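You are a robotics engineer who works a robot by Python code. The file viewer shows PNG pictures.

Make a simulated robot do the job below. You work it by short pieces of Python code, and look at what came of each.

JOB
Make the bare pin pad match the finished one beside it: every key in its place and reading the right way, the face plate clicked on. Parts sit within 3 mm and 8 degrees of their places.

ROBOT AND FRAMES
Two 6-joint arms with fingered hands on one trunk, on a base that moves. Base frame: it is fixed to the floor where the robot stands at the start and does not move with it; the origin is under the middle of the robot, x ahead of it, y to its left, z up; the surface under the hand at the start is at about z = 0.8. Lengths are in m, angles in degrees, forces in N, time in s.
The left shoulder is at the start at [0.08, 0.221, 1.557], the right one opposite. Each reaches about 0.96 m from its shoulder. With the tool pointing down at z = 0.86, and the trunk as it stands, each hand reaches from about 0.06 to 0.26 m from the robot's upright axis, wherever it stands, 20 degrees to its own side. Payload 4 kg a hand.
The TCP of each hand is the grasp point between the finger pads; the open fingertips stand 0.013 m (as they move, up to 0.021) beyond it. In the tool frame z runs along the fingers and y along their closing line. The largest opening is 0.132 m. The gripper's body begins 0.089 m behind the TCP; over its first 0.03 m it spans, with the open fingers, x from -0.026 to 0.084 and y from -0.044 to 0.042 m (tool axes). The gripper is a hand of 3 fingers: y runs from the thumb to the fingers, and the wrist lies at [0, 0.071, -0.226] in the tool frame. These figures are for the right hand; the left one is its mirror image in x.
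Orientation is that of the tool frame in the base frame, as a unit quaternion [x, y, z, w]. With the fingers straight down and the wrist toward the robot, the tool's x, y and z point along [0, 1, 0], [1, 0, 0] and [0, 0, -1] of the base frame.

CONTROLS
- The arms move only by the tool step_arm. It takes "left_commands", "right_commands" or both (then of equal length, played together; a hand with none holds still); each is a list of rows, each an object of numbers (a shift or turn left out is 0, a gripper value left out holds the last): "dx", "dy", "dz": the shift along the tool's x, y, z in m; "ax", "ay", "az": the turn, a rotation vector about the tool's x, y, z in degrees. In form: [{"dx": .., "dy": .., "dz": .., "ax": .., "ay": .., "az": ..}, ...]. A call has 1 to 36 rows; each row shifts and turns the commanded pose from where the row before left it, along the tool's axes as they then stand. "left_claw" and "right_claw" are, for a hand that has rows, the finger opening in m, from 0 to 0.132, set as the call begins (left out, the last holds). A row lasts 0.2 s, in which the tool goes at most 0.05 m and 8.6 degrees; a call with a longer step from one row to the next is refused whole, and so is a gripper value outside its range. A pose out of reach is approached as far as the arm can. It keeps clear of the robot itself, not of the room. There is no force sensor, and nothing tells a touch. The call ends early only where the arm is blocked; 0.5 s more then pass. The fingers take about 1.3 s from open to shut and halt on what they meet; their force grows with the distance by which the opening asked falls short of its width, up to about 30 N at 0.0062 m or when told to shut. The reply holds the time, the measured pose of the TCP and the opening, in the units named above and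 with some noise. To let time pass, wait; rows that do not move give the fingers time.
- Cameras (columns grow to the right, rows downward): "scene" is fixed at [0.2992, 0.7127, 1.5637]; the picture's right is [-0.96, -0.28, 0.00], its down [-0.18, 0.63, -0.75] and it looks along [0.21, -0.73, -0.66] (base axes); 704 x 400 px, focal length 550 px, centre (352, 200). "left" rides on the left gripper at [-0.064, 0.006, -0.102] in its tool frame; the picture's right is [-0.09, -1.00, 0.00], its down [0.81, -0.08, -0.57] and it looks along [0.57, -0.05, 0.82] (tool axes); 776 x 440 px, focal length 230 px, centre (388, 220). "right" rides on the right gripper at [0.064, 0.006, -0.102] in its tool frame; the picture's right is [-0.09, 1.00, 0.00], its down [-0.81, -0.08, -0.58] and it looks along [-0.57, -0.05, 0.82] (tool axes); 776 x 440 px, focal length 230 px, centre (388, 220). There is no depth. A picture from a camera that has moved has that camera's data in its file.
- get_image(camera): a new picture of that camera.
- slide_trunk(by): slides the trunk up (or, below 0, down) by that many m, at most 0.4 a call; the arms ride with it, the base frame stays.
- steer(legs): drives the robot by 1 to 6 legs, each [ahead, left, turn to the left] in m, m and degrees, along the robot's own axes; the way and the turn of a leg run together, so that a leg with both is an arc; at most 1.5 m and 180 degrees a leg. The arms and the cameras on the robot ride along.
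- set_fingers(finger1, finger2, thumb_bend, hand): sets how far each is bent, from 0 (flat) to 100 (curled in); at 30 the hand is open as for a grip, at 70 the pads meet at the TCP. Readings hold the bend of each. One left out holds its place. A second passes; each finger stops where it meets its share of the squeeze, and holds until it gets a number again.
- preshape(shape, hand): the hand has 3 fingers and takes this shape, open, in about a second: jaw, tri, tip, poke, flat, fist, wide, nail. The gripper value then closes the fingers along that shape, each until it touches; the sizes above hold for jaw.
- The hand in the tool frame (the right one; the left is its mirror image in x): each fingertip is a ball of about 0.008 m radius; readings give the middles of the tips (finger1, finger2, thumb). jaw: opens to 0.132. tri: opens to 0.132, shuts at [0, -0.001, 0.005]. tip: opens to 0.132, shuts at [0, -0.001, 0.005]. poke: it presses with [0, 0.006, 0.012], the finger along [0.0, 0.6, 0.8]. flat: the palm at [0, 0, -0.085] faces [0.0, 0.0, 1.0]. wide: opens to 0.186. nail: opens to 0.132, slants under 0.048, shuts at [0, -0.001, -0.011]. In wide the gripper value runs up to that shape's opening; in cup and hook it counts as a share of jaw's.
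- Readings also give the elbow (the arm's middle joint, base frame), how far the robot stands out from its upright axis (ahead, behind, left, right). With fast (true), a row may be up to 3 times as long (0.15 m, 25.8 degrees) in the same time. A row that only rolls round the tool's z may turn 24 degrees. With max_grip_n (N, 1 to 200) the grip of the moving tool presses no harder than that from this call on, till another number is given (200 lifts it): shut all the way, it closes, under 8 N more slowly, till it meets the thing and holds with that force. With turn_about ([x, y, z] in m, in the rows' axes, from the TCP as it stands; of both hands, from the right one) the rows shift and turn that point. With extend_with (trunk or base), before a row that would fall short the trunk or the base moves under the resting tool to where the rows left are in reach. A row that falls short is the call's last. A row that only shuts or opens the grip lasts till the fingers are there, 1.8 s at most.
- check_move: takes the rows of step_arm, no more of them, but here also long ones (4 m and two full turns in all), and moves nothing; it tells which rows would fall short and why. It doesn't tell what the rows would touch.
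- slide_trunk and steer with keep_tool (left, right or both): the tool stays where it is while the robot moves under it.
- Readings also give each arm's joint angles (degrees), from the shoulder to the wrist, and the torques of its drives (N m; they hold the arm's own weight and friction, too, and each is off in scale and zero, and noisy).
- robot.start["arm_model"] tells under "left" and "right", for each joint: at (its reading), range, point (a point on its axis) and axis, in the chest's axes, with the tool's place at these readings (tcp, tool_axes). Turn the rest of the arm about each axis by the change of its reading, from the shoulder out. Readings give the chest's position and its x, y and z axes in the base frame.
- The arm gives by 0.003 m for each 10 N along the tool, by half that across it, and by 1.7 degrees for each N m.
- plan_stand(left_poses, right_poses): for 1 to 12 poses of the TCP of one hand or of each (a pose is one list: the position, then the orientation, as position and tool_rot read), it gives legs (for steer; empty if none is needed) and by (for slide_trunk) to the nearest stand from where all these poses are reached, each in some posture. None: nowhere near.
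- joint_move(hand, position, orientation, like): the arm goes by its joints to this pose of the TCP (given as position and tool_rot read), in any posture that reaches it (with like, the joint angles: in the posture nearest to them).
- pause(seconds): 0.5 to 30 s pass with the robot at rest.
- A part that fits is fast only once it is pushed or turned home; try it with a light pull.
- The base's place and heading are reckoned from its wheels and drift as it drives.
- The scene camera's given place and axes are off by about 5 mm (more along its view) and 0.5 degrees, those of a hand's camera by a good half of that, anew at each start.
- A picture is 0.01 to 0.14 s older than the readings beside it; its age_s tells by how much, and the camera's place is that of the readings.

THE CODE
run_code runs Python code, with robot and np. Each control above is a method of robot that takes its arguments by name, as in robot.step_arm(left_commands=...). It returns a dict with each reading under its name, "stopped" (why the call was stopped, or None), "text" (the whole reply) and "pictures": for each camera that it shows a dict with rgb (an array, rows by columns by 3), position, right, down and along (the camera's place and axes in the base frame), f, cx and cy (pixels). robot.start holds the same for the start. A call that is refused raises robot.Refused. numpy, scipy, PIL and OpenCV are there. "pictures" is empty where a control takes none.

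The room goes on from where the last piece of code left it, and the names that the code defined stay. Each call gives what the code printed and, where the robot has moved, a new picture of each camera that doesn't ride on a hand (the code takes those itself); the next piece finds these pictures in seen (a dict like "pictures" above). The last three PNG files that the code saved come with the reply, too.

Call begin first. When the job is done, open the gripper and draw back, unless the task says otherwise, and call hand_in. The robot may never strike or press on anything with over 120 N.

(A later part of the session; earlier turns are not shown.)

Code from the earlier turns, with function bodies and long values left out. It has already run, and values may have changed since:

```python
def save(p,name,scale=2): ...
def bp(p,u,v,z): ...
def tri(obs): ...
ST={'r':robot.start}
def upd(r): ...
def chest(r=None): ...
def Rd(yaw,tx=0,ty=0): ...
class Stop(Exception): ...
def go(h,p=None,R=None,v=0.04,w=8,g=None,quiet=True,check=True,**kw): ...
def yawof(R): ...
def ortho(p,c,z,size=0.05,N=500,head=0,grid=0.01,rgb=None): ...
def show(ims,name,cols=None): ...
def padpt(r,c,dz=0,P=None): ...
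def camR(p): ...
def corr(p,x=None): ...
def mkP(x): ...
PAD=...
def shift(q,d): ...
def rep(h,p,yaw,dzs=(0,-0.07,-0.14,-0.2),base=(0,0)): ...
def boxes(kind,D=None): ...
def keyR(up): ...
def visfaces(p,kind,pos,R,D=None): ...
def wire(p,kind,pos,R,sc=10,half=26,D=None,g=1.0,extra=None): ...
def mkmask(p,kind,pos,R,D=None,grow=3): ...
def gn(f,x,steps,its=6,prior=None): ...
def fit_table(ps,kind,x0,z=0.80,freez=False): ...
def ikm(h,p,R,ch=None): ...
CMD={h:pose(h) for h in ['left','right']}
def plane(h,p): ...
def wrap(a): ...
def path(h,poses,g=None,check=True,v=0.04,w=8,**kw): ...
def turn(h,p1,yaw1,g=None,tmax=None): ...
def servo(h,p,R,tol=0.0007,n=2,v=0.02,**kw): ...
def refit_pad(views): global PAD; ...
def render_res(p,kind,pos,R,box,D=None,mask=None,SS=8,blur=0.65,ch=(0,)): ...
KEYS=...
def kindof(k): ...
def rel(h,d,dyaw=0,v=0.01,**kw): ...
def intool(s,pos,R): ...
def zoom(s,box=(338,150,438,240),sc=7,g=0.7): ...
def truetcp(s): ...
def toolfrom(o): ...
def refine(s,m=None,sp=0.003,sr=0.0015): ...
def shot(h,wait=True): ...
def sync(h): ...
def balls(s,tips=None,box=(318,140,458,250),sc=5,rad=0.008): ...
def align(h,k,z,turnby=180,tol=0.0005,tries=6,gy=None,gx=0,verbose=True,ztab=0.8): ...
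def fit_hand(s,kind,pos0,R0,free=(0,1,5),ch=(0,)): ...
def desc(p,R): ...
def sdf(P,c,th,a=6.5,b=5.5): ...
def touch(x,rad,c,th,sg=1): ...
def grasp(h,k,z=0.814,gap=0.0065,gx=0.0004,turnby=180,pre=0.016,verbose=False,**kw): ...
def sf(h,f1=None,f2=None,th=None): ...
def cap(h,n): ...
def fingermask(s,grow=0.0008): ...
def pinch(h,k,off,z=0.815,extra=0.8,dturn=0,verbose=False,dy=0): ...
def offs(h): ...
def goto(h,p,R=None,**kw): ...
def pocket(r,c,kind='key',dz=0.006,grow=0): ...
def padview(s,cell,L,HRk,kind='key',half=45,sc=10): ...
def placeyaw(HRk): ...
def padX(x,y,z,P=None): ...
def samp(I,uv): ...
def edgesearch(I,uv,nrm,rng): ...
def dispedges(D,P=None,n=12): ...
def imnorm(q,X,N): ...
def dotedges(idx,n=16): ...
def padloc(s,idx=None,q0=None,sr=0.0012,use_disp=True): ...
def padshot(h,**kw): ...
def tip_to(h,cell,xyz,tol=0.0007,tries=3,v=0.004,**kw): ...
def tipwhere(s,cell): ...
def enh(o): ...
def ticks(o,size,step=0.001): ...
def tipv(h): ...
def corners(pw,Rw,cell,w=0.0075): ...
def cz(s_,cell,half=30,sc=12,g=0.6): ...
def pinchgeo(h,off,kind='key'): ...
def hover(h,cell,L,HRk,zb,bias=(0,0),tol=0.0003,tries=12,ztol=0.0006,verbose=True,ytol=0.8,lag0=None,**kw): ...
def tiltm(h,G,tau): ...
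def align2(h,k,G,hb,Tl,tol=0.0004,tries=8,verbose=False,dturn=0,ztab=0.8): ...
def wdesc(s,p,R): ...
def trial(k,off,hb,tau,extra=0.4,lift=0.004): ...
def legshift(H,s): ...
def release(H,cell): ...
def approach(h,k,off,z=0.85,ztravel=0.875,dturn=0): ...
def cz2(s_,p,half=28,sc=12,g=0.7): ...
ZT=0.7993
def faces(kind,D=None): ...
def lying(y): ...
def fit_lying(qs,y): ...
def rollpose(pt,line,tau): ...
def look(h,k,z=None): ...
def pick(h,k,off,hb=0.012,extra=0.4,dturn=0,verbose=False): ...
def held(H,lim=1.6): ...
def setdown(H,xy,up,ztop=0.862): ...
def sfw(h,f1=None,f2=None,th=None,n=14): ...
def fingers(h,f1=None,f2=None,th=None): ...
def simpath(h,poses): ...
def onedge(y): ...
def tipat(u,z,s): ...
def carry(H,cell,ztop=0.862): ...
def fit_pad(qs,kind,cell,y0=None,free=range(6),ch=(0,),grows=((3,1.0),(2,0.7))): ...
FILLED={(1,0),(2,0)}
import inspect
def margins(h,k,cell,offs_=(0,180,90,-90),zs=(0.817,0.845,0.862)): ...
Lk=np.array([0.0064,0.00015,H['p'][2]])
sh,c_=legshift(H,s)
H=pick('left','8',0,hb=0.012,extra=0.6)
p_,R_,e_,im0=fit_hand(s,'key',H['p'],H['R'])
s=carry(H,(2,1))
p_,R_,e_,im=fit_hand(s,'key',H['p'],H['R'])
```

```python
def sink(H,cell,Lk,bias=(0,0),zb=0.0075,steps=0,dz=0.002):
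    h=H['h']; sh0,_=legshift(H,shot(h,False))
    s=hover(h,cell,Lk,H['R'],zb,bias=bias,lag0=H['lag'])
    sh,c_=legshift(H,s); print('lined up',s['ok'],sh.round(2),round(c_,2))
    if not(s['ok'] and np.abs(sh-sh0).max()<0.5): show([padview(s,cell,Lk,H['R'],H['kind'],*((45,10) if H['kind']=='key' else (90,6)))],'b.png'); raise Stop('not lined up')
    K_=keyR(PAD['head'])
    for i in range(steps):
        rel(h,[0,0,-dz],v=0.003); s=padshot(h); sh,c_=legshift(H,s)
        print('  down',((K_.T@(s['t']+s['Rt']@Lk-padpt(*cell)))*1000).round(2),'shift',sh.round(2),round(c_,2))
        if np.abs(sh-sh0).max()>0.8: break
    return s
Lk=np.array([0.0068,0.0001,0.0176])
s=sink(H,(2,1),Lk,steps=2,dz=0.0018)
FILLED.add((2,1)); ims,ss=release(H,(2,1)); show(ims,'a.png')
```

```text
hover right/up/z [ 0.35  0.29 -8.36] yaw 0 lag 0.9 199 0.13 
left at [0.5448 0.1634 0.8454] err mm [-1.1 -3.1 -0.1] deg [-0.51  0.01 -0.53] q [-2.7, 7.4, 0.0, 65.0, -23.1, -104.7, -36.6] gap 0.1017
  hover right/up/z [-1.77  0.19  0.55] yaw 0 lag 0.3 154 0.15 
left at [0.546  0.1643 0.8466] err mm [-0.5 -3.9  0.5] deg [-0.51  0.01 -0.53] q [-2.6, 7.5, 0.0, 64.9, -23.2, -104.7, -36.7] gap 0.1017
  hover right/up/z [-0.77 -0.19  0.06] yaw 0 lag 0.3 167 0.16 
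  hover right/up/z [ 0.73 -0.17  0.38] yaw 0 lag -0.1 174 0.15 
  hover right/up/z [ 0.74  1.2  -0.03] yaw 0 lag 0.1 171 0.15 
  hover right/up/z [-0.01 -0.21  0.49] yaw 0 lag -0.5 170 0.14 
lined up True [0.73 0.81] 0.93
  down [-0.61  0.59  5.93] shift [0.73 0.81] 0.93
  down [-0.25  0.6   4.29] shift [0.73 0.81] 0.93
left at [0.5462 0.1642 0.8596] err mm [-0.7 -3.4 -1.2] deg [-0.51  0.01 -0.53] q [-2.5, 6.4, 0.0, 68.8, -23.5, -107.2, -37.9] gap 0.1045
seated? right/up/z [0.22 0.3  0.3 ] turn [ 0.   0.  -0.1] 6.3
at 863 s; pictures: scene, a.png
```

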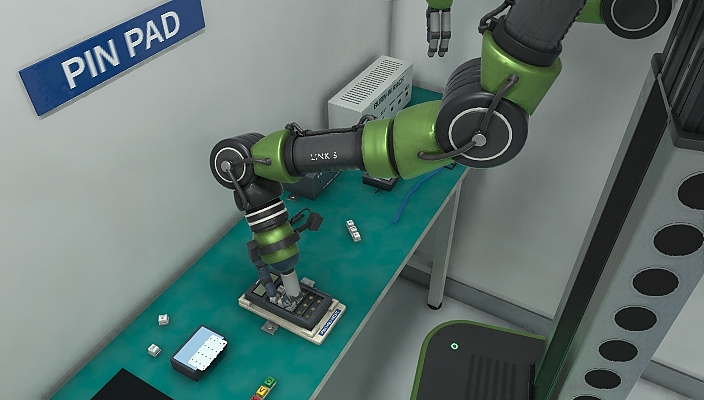

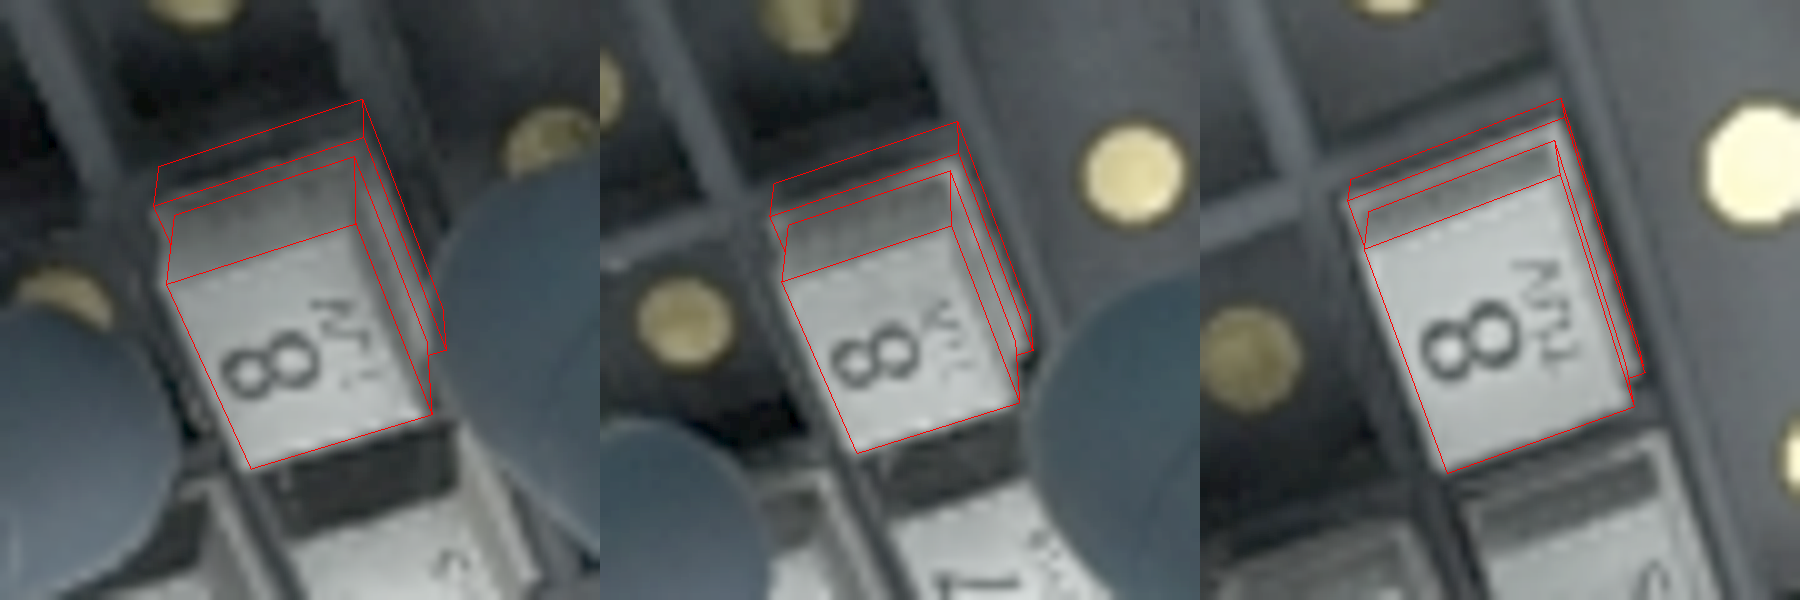

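```python
print([ (j['range']) for j in robot.start['arm_model']['left']['joints']] if 'joints' in robot.start['arm_model']['left'] else robot.start['arm_model']['left'].keys())
turn('left',[0.60,0.22,0.885],110)
turn('left',[0.70,0.24,0.895],165)
s=shot('left'); save(s,'a.png'); q=corr(s)
show([ortho(q,(0.72,0.285),ZT+0.012,size=0.16,N=800,head=-14.06)],'b.png'); print(s['q'])
SV=s
```

```text
dict_keys(['at', 'range', 'point', 'axis', 'slides', 'tcp', 'tool_axes'])
[15.2, 12.6, 0.0, 66.8, 27.3, -46.9, 136.5]
at 870 s; pictures: scene, a.png, b.png
```

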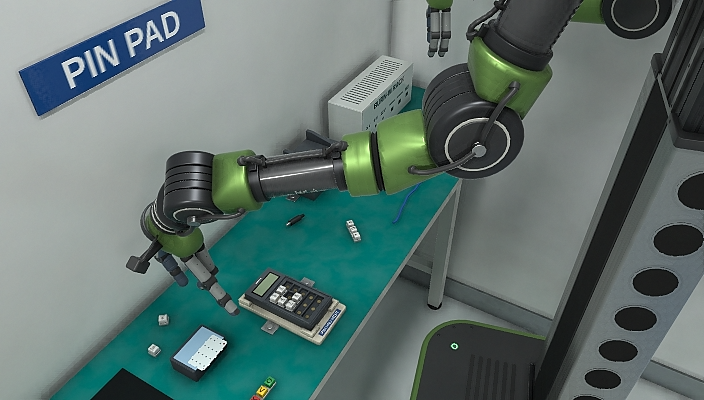

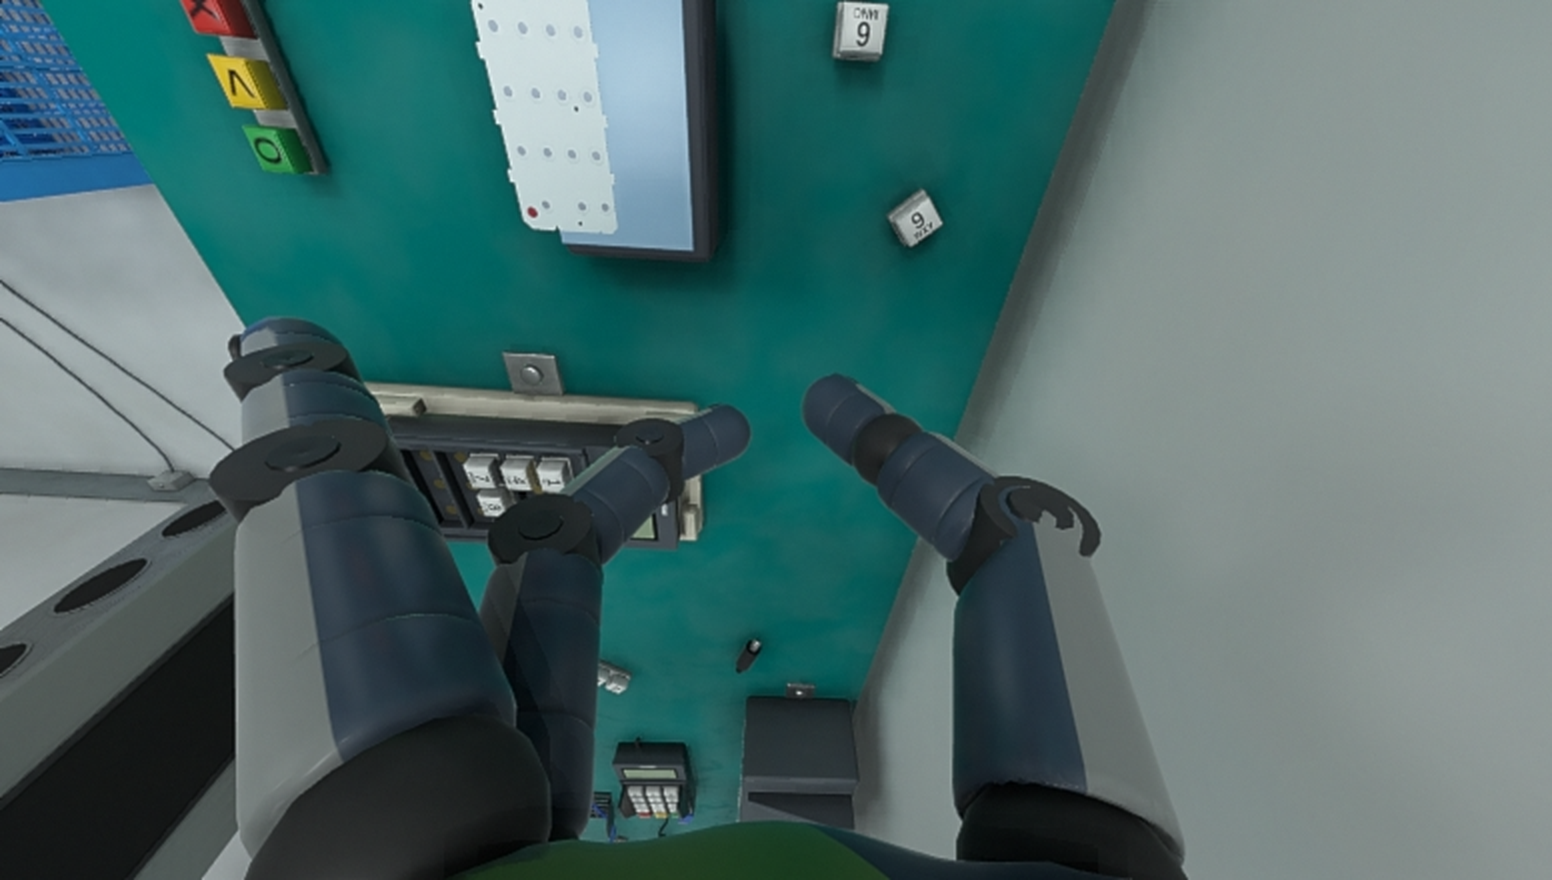

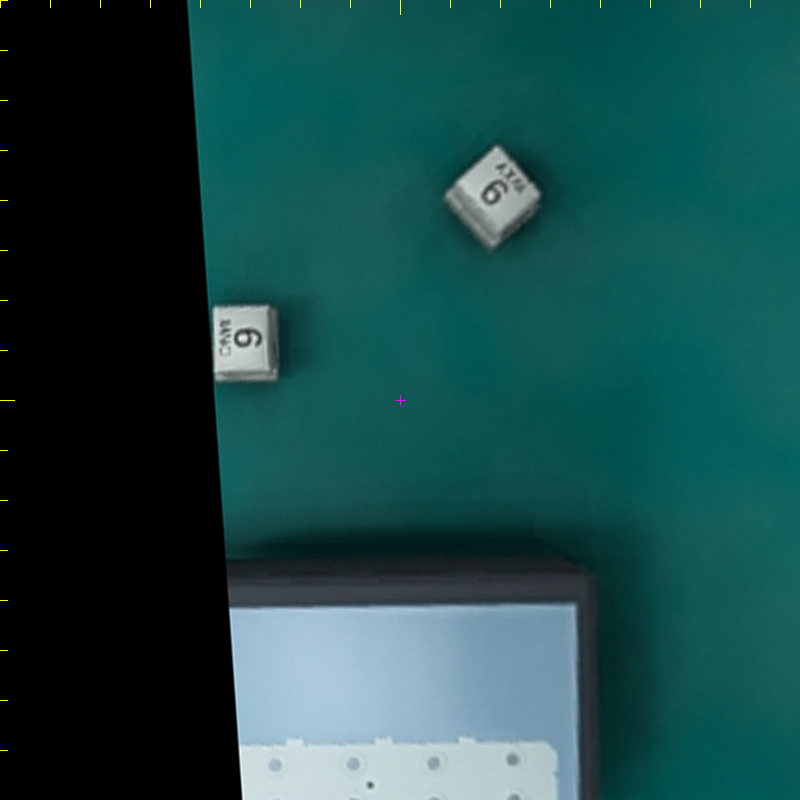

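```python
for k in '96':
    s=SV; q=corr(s); q['ch']=(0,); x,e=fit_table([q],'key',KEYS[k],z=ZT); print(k,x,e); 
    if e<14: KEYS[k]=list(x[:3])
c0,C_=chest()
for dz in (0,-0.04,-0.07,-0.1,-0.13):
    ch=(c0+[0,0,dz],C_)
    out=[]
    for p,yw in [((0.757,0.252),-128),((0.736,0.318),-126),((0.60,0.28),-128),((0.60,0.28),-90),((0.55,0.045),-128),((0.55,0.045),-90)]:
        o=[]
        for z in (0.817,0.865):
            q,e,m=ikm('left',[p[0],p[1],z],Rd(yw),ch); o.append(int(m) if e<1e-3 else -99)
        out.append(o)
    print(dz,out)
print(robot.start['arm_model']['left']['range'])
```

```text
9 [  0.7561   0.2557 117.6637   0.7993] 4.642772443587648
6 [   0.7394    0.3127 -102.8287    0.7993] 8.011554136979012
0 [[-99, 24], [-99, 30], [54, 46], [50, 42], [49, 42], [28, 20]]
-0.04 [[13, 44], [24, 47], [47, 41], [43, 36], [43, 37], [21, 14]]
-0.07 [[37, 51], [41, 44], [43, 38], [39, 32], [39, 33], [17, 10]]
-0.1 [[48, 47], [47, 41], [40, 36], [35, 28], [35, 29], [12, 6]]
-0.13 [[49, 44], [43, 38], [37, 33], [31, 24], [31, 25], [8, 2]]
[[-107.0, 107.0], [-66.0, 124.0], [0.0, 0.0], [2.0, 147.0], [-164.0, 164.0], [-115.0, 115.0], [-172.0, 172.0]]
at 870 s; pictures: none, as the robot has not moved
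```

```python
PF={'left':2,'right':2}
def sfp(h,v): return sf(h,None,v,v) if PF[h]==2 else sf(h,v,None,v)
def pinchgeo(h,off,kind='key'):
    w=0.011 if off%180==0 else (0.013 if kind=='key' else 0.049); L=w+0.0171; phi=np.degrees(np.arcsin(0.012/L)); dy=np.sqrt(L*L-0.012**2)
    sx=(1 if h=='left' else -1)*(1 if PF[h]==2 else -1)
    T=np.array([0,-dy/2-0.0005]); u=np.array([sx*0.012,dy])/L; c=T+u*(0.0089+w/2)
    return dict(turnby=off-sx*phi,gx=c[0]+sx*0.0003,gy=c[1]+0.0003,bend=67.5+(0.0276-dy)/0.0031,u=u)
def pick(h,k,off,hb=0.012,extra=0.6,dturn=0,verbose=False):
    G=pinchgeo(h,off,kindof(k)); b=G['bend']; sfp(h,b-3)
    s,x=align2(h,k,G,hb,np.eye(3),verbose=verbose,dturn=dturn); p0,R0=intool(s,np.array([x[0],x[1],x[3]]),keyR(x[2]))
    sfp(h,b-1.5); sfp(h,b+extra)
    H=dict(k=k,kind=kindof(k),p=p0,R=R0,b=b,s=s,h=h,G=G)
    rel(h,[0,0,0.006],v=0.003); s1=shot(h); sh,c=legshift(H,s1); H['s1']=s1
    print('picked',k,desc(p0,R0),'aligned to',(s['d']*1000).round(2),'shift',sh.round(2),round(c,2))
    H['ok']=np.abs(sh).max()<1.4 and c>0.6
    return H
def setdown(H,xy,up,ztop=0.862,tmax=None):
    h=H['h']; p=CMD[h][0]
    if p[2]<ztop: go(h,[p[0],p[1],ztop],v=0.012); held(H)
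    yw=wrap(up-yawof(Rd(0)@H['R'])); pt=np.r_[xy,ZT]-Rd(yw)@H['p']; z0=pt[2]; pt[2]=ztop
    turn(h,pt,yw,tmax=tmax); held(H); pt[2]=z0+0.008; go(h,pt,v=0.012); s=shot(h); rel(h,[0,0,z0+0.0007-s['tcp'][2]],v=0.003); s=shot(h)
    sfp(h,H['b']-1.5); sfp(h,H['b']-3); rel(h,[0,0,0.012],v=0.006)
    pw=s['tcp']+s['R']@H['p']; KEYS[H['k']]=[pw[0],pw[1],up]; s,x,e,im=look(h,H['k']); print('set down',H['k'],x.round(4),round(e,1)); KEYS[H['k']]=list(x[:3]); return im
def trunk(by):
    r=upd(robot.slide_trunk(by=by,keep_tool='both')); sync('left'); sync('right'); print(r['stopped'],chest()[0],CMD['left'][0],CMD['right'][0])
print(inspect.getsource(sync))
trunk(-0.05)
turn('left',[0.62,0.24,0.895],60)
turn('left',[0.64,0.25,0.885],-110)
print(shot('left')['q'])
```

```text
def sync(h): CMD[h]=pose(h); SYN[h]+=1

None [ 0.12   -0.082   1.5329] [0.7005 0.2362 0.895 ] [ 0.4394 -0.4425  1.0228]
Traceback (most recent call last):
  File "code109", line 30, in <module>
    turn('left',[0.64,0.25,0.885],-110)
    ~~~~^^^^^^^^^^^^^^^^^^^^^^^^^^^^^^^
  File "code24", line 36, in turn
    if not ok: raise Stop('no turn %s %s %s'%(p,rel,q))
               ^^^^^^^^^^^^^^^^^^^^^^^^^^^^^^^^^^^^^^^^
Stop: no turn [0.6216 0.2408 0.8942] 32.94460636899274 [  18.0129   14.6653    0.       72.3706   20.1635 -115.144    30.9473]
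at 876 s; pictures: scene
```

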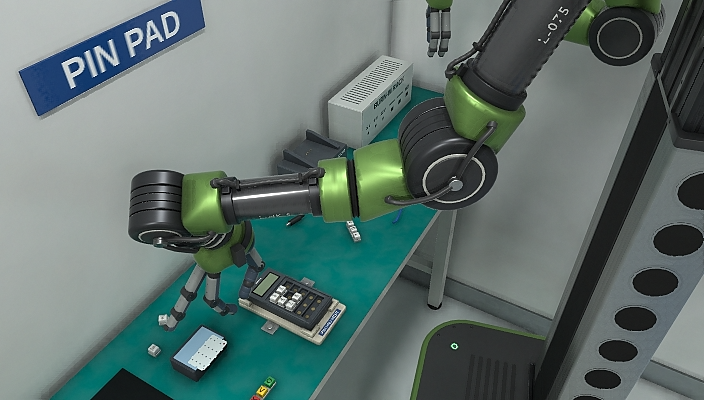

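```python
turn('left',[0.62,0.23,0.872],80)
turn('left',[0.64,0.25,0.872],-110)
print(shot('left')['q'])
s,im=approach('left','6',0,z=0.845,ztravel=0.865)
save(s,'a.png'); show([im],'b.png')
```

```text
[5.9, 6.7, 0.0, 78.7, -38.1, -69.9, -107.5]
found 6 [   0.7402    0.3133 -103.6593    0.7993] 6.1 [13.8, 24.3, 0.0, 48.8, -34.6, -45.0, -123.1]
at 886 s; pictures: scene, a.png, b.png
```

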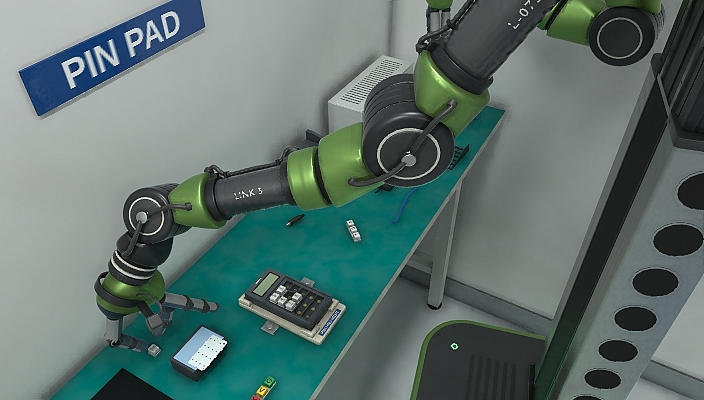

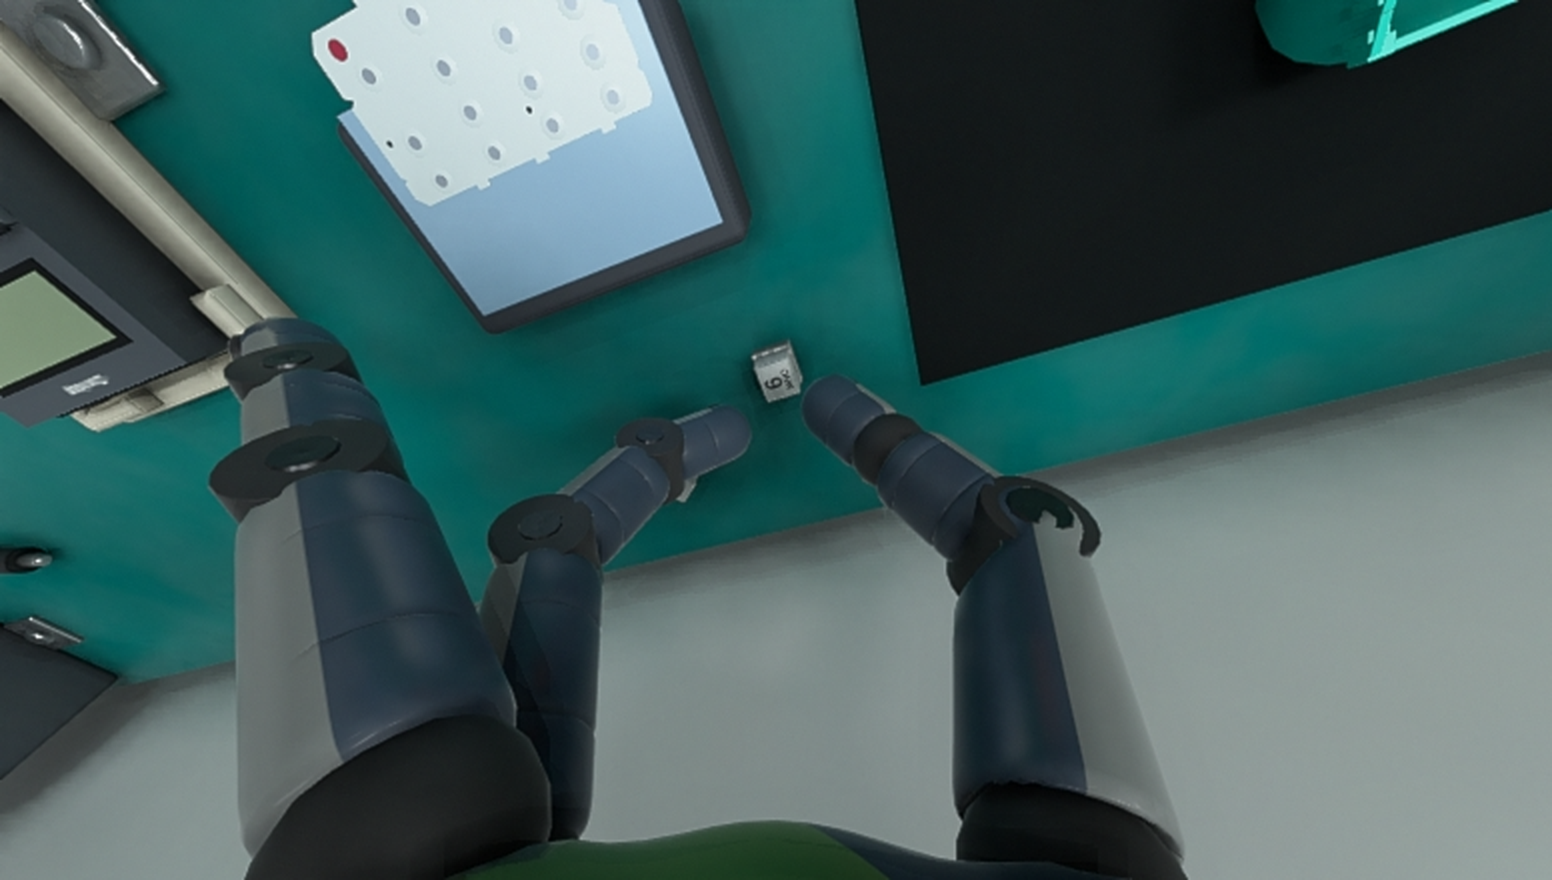

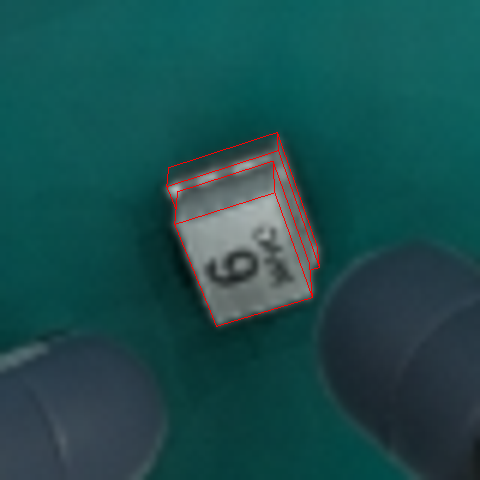

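```python
NT=np.array([[0.970,-0.243,0],[0.243,0.970,0],[0,0,1]])
a_=tri(corr(SV),(346,125),corr(s),(243.5,158)) if len(inspect.signature(tri).parameters)==4 else None
print(a_)
print('tip',NT@(s['tcp']+s['R']@s['tips'][0]),'tcp',NT@s['tcp'])
```

```text
None
tip [0.5835 0.3972 0.8552] tcp [0.6349 0.486  0.843 ]
at 886 s; pictures: none, as the robot has not moved
```

```python
X_,r_=tri([(corr(SV),346,125),(corr(s),243.5,158)]); print(NT@X_,r_)
X_,r_=tri([(corr(SV),266,106),(corr(s),168.5,25)]); print('red dot',NT@X_,r_)
print(NT@bp(corr(s),249,167,0.815) if True else 0)
```

```text
[0.5915 0.4212 0.8284] [array([ 1.2126, -0.7628]), array([-2.1065, -0.9837])]
red dot [0.5392 0.4291 0.8285] [array([ 0.7975, -0.2532]), array([-1.7673, -1.3698])]
[0.5996 0.4116 0.815 ]
at 886 s; pictures: none, as the robot has not moved
```

```python
H=pick('left','6',0,hb=0.0115,extra=0.6,dturn=2)
show([zoom(H['s'],(328,150,448,260),5),zoom(H['s1'],(328,150,448,260),5)],'a.png'); print(H['ok'],H['s1']['tcp']); save(H['s'],'b.png')
```

```text
picked 6 pos [ 6.78 -0.22 17.58] up 24.2 lean x -0.2 y -0.3 aligned to [ 0.48  0.13 -0.38] shift [0.36 0.29] 0.94
True [0.7355 0.3171 0.8226]
at 899 s; pictures: scene, a.png, b.png
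```

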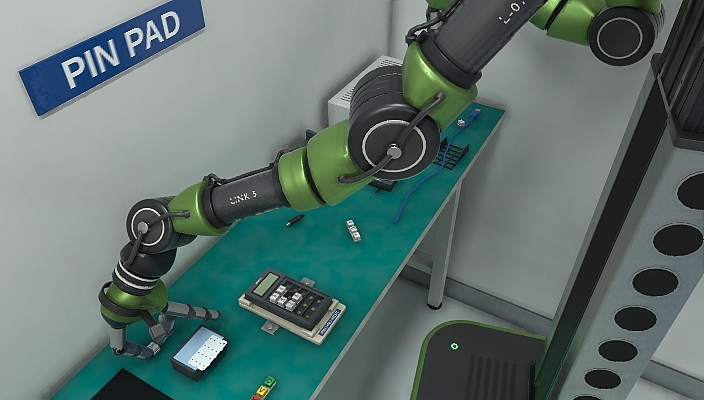

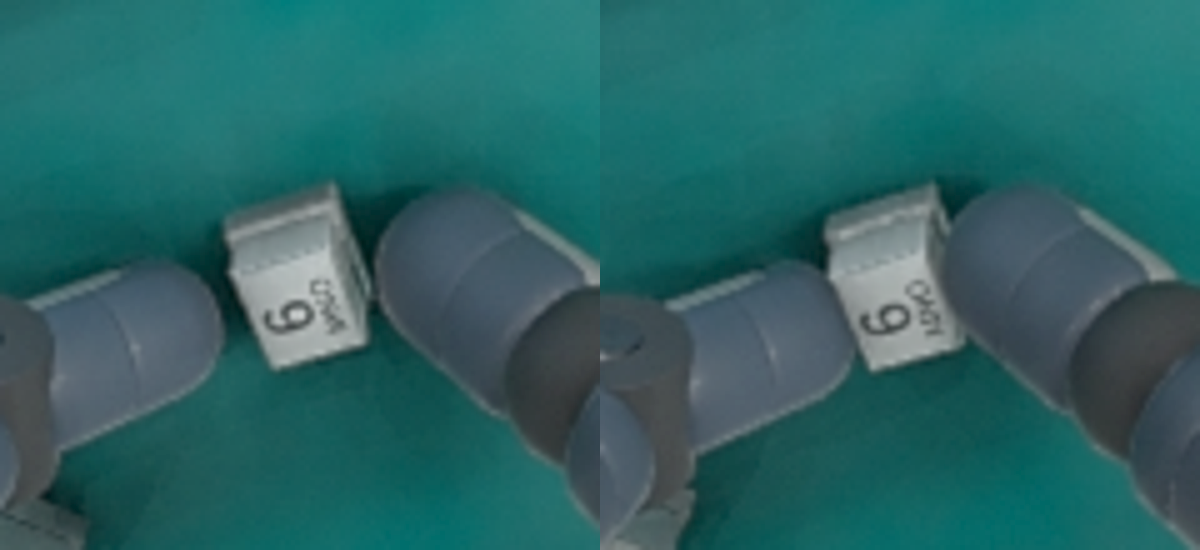

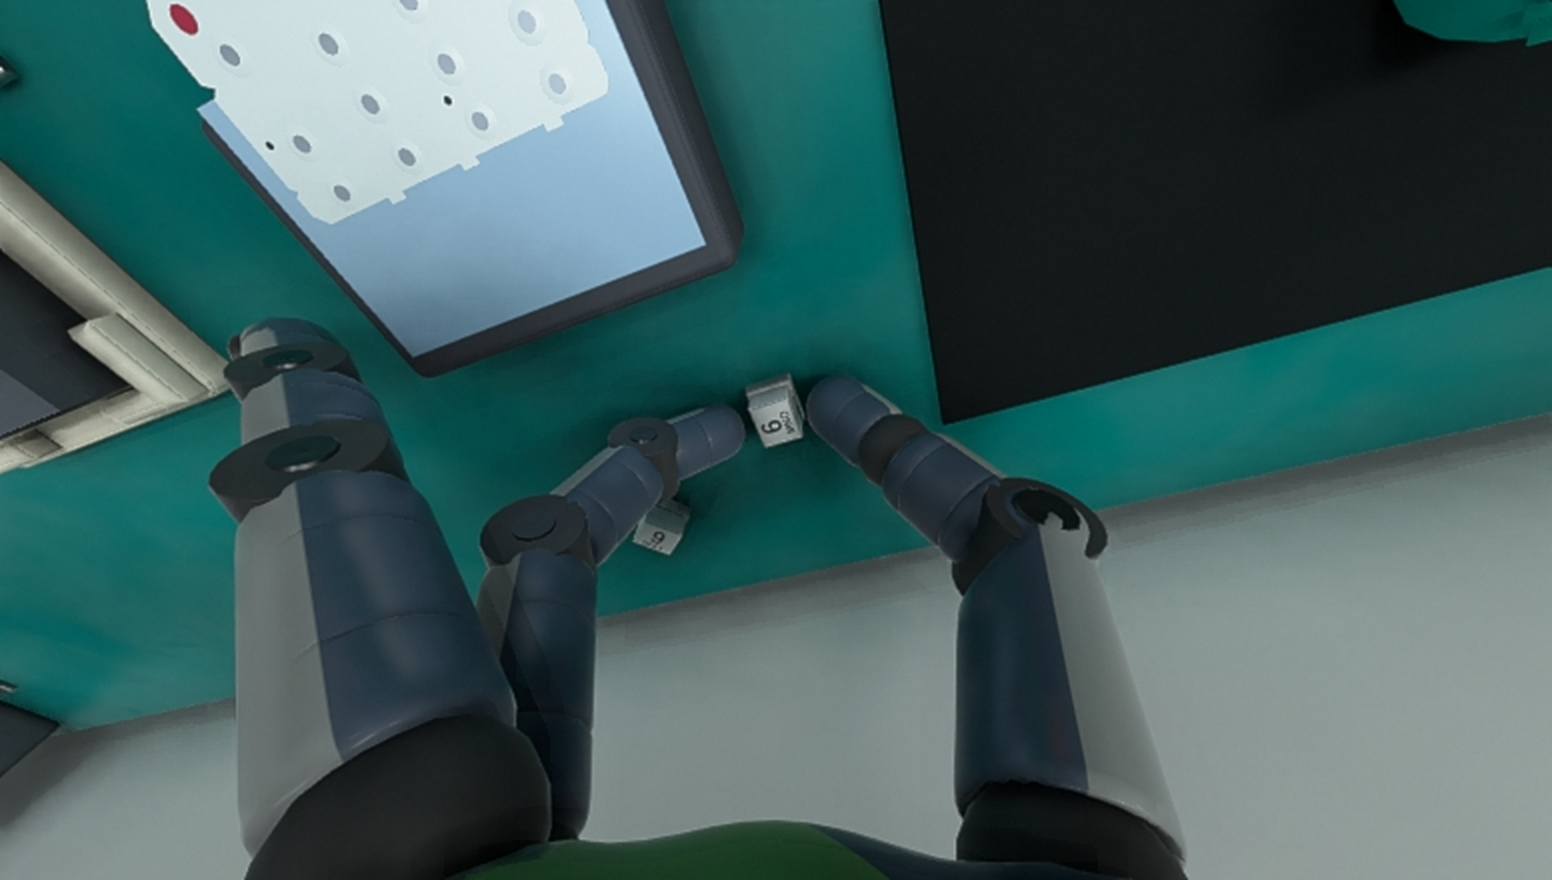

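```python
p=CMD['left'][0]; go('left',[p[0],p[1],0.86],v=0.01); held(H)
turn('left',[0.65,0.06,0.858],-115); held(H)
go('left',[0.625,0.05,0.838],v=0.02)
im=setdown(H,(0.625,0.048),-38,ztop=0.836,tmax=0); show([im],'a.png')
```

```text
held [0.35 0.24] 0.94
  held [0.41 0.23] 0.95
  held [0.42 0.29] 0.95
set down 6 [  0.6251   0.0481 -36.4625   0.7993] 5.3
at 915 s; pictures: scene, a.png
```

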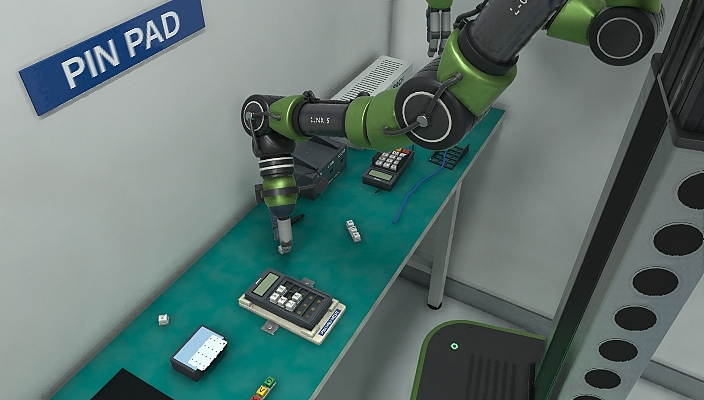

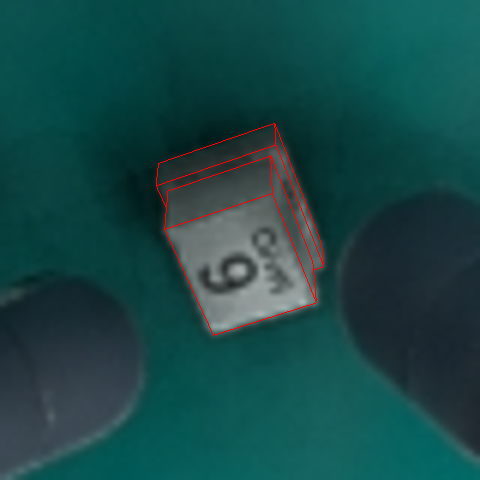

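```python
turn('left',[0.625,0.05,0.845],-110)
turn('left',[0.66,0.14,0.875],-125)
fingers('left',None,0,None); r=fingers('left',64,None,64); PF['left']=1
print(r['left_bend'],r['left_fingertips'])
print(pinchgeo('left',90))
s,im=approach('left','9',90,z=0.845,ztravel=0.865)
save(s,'a.png'); show([im],'b.png')
```

```text
[64.0, 0.0, 65.0] [[-0.0118, 0.0186, 0.0051], [0.0117, 0.1035, -0.0123], [-0.0003, -0.0187, 0.0052]]
{'turnby': np.float64(113.49512854469572), 'gx': np.float64(-0.00643953488372093), 'gy': np.float64(0.00012098289086022283), 'bend': np.float64(67.49853915678088), 'u': array([-0.3987,  0.9171])}
left at [0.7628 0.2479 0.8445] err mm [ 1.6 -3.9 -0.5] deg [0.   0.   0.05] q [5.9, 28.1, 0.0, 42.6, -38.6, -47.2, -113.9] gap 0.0242
found 9 [  0.7578   0.2558 117.298    0.7993] 5.5 [5.8, 28.1, 0.0, 42.7, -38.7, -47.1, -113.8]
at 930 s; pictures: scene, a.png, b.png
```

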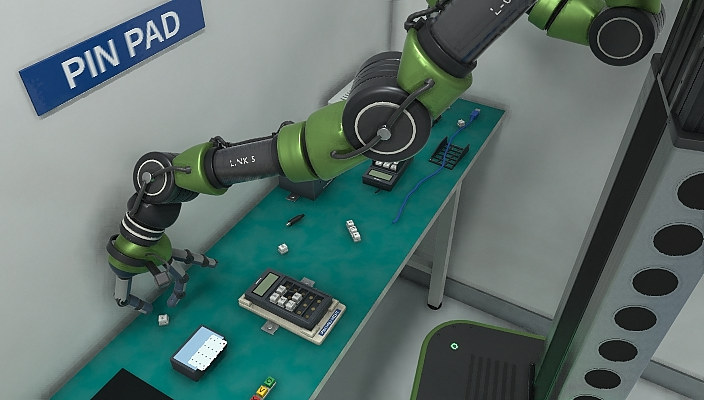

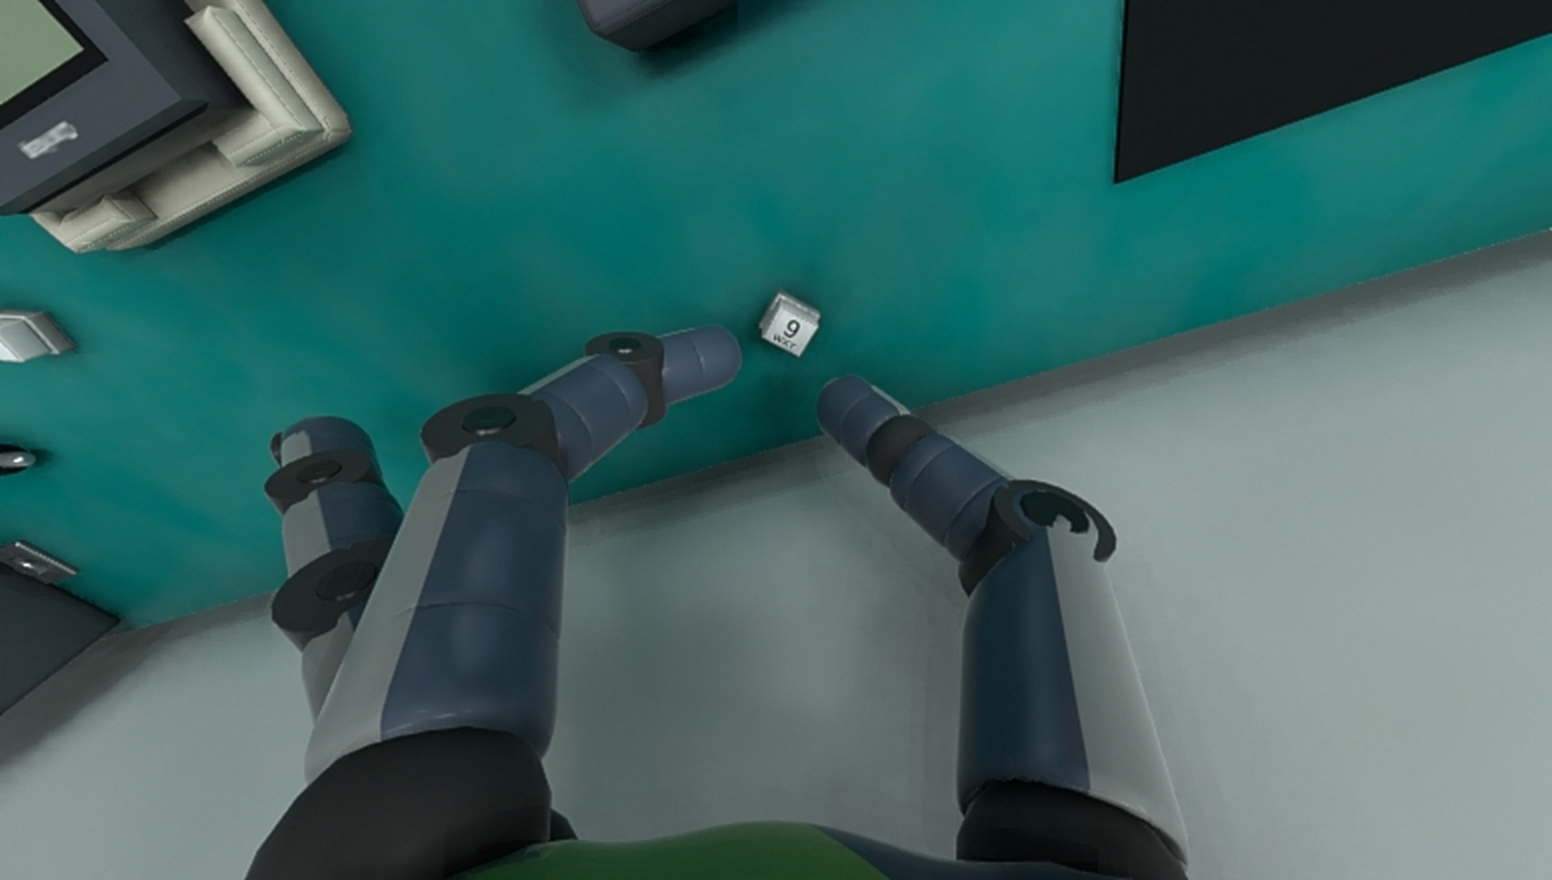

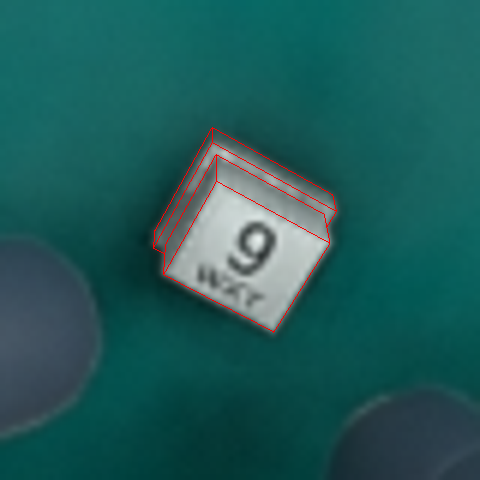

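```python
H=pick('left','9',90,hb=0.0113,extra=0.7)
show([zoom(H['s'],(328,130,448,240),5),zoom(H['s1'],(328,130,448,240),5)],'a.png'); print(H['ok'],H['s1']['tcp'])
```

```text
picked 9 pos [-6.48  0.58 17.25] up -113.5 lean x -0.0 y -0.1 aligned to [-0.31 -0.32 -0.25] shift [ 0.14 -0.32] 0.98
True [0.7635 0.252  0.8223]
at 938 s; pictures: scene, a.png
```

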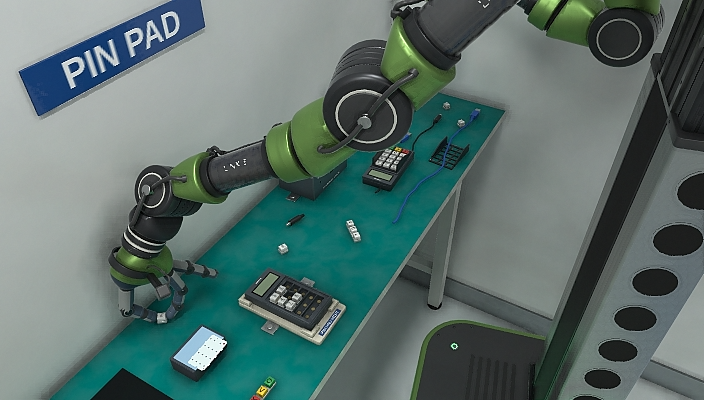

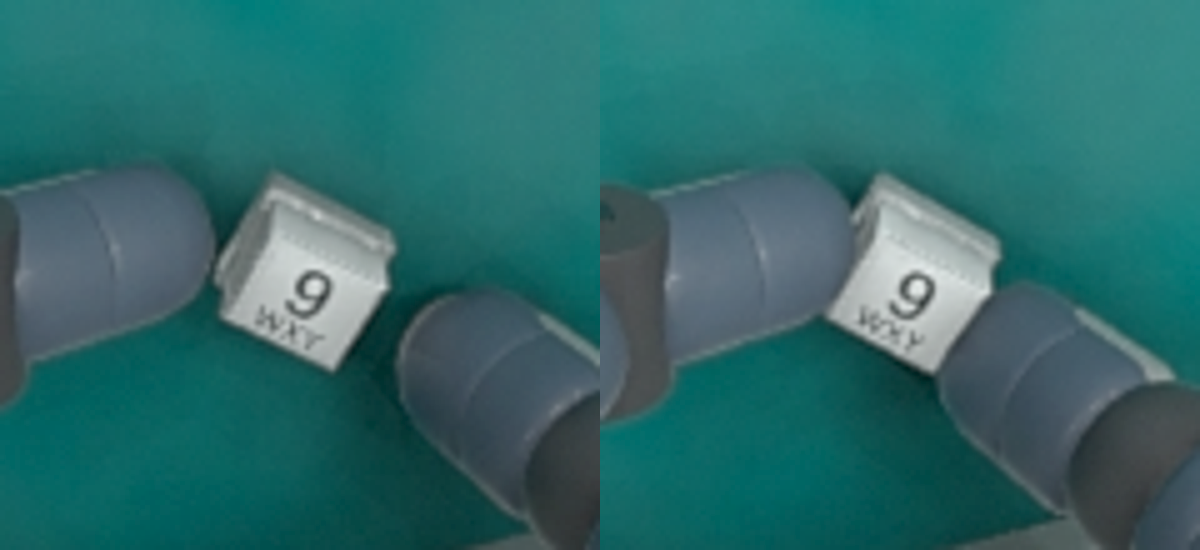

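```python
p=CMD['left'][0]; go('left',[p[0]-0.005,p[1],0.858],v=0.01); held(H)
turn('left',[0.65,0.08,0.856],-128); held(H)
go('left',[0.555,0.045,0.84],v=0.02); held(H)
trunk(0.05); held(H)
im=setdown(H,(0.55,0.045),-123,ztop=0.834,tmax=0); show([im],'a.png')
```

```text
held [ 0.14 -0.32] 0.98
  held [ 0.2  -0.27] 0.98
  held [ 0.21 -0.22] 0.98
None [ 0.1194 -0.0819  1.5802] [0.554  0.0445 0.8395] [ 0.4418 -0.441   1.0221]
  held [ 0.21 -0.22] 0.98
  held [ 0.16 -0.17] 0.97
set down 9 [   0.5497    0.0479 -122.424     0.7993] 5.4
at 958 s; pictures: scene, a.png
```

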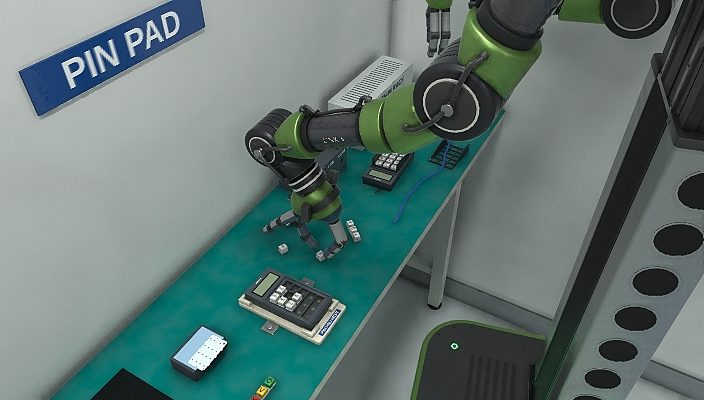

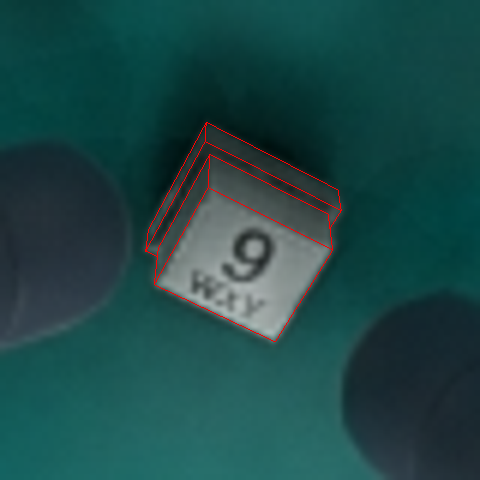

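```python
rel('left',[0,0,0.012],v=0.01)
turn('left',[0.55,0.045,0.862],-145)
fingers('left',0,None,None); r=fingers('left',None,65,65); PF['left']=2; print(r['left_bend'])
s,im=approach('left','9',0,z=0.84,ztravel=0.858)
H=pick('left','9',0,hb=0.0117,extra=0.6)
assert H['ok']
s=carry(H,(2,2))
p_,R_,e_,im2=fit_hand(s,'key',H['p'],H['R']); print(desc(p_,R_),round(e_,1))
show([im,zoom(H['s'],(328,150,448,260),5),im2],'a.png')
```

```text
[1.0, 64.0, 65.0]
found 9 [   0.5507    0.046  -122.6326    0.7993] 5.0 [-23.3, -6.5, 0.0, 79.5, -40.3, -54.7, -105.8]
picked 9 pos [ 6.52 -0.15 17.49] up 24.6 lean x 0.2 y -0.1 aligned to [ 0.31  0.05 -0.08] shift [0.47 0.77] 0.95
  held [0.47 0.77] 0.95
  held [0.47 0.77] 0.89
left at [0.5435 0.1477 0.8639] err mm [3.3 0.8 1.9] deg [-0.11 -0.56 -0.23] q [-5.2, 5.5, 0.0, 70.3, -22.3, -108.6, -35.0] gap 0.0917
over (2, 2) shift [0.47 0.77] 0.89 q [-5.2, 6.1, 0.0, 68.0, -22.1, -107.0, -34.3]
pos [ 6.98  0.46 17.49] up 24.9 lean x 0.2 y -0.1 14.4
at 994 s; pictures: scene, a.png
```

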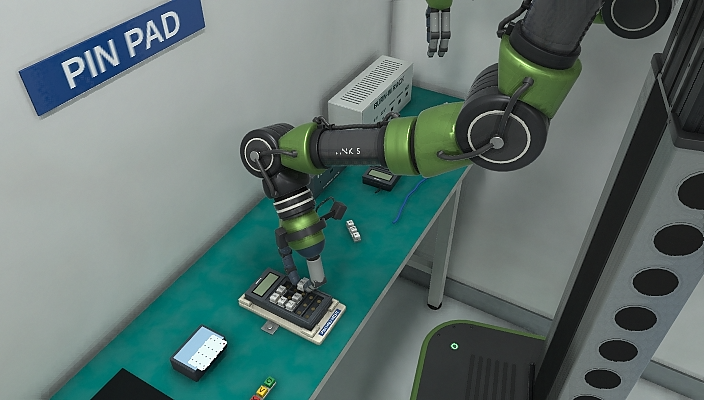

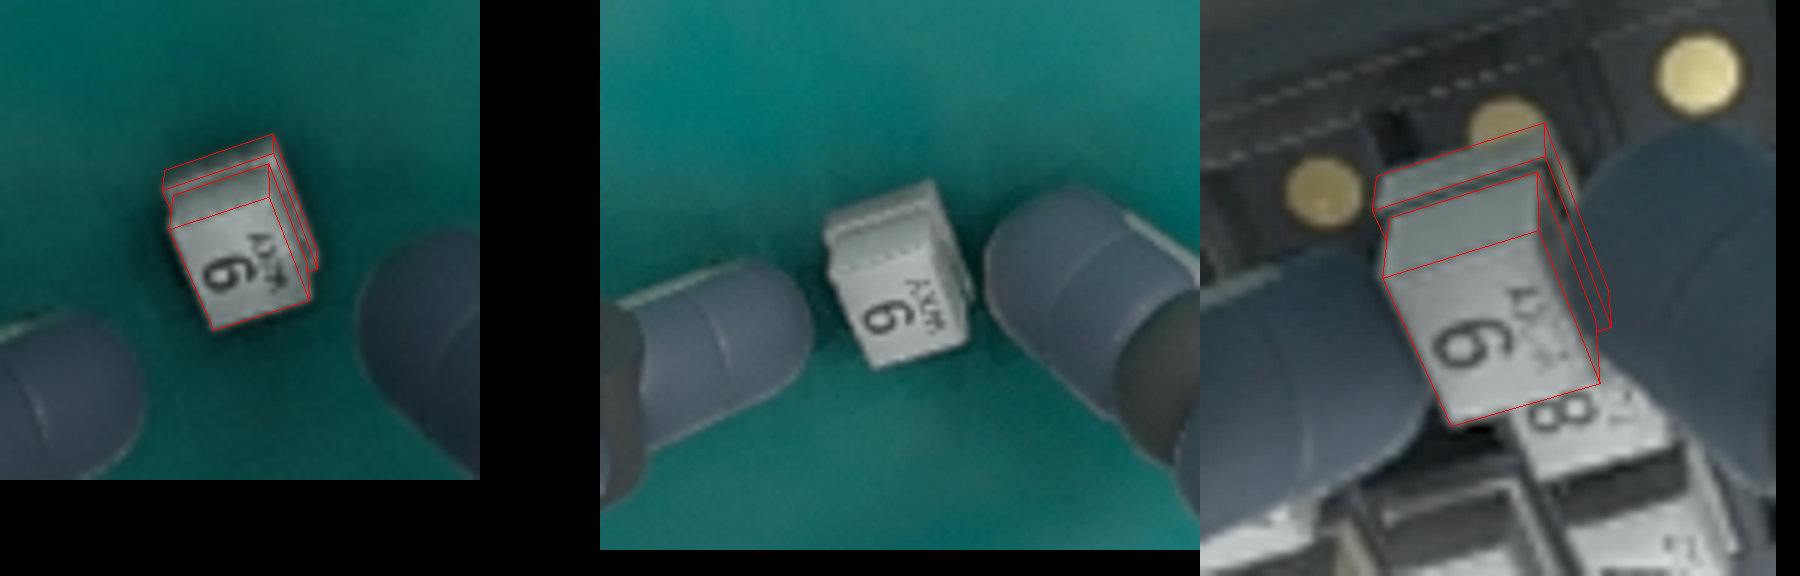

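```python
print(s['tips'],ST['r']['left_bend'])
Lk=np.array([0.0067,0.0002,0.0173])
s=sink(H,(2,2),Lk,bias=(-0.0003,0),steps=2,dz=0.0017)
FILLED.add((2,2)); ims,ss=release(H,(2,2)); show(ims,'a.png')
```

```text
[[-0.0122  0.0928 -0.0041]
 [ 0.012   0.0124  0.0059]
 [-0.0003 -0.0133  0.0036]] [10.0, 67.0, 68.0]
  hover right/up/z [-0.53 -0.48 -8.16] yaw 0 lag 1.7 121 0.11 
  hover right/up/z [ 0.69 -0.02  0.87] yaw 0 lag 0.9 101 0.15 
  hover right/up/z [-0.56 -0.55  0.41] yaw 0 lag 0.7 98 0.12 
  hover right/up/z [0.35 0.32 0.48] yaw 0 lag 0.3 97 0.14 
  hover right/up/z [-0.1   0.35  0.01] yaw 0 lag 0.5 96 0.12 
  hover right/up/z [-0.09  0.34  0.01] yaw 0 lag 0.5 95 0.11 
  hover right/up/z [ 0.06 -1.16 -0.16] yaw 0 lag 0.6 108 0.1 
  hover right/up/z [0.11 0.2  0.54] yaw 0 lag 0.0 95 0.13 
lined up True [0.47 0.77] 0.89
  down [-0.13 -0.67  5.06] shift [0.47 0.77] 0.89
  down [-0.61 -1.16  3.61] shift [1.07 0.28] 0.93
seated? right/up/z [ 0.26 -0.27  0.4 ] turn [ 0.   0.  -0.1] 6.4
at 1010 s; pictures: scene, a.png
```

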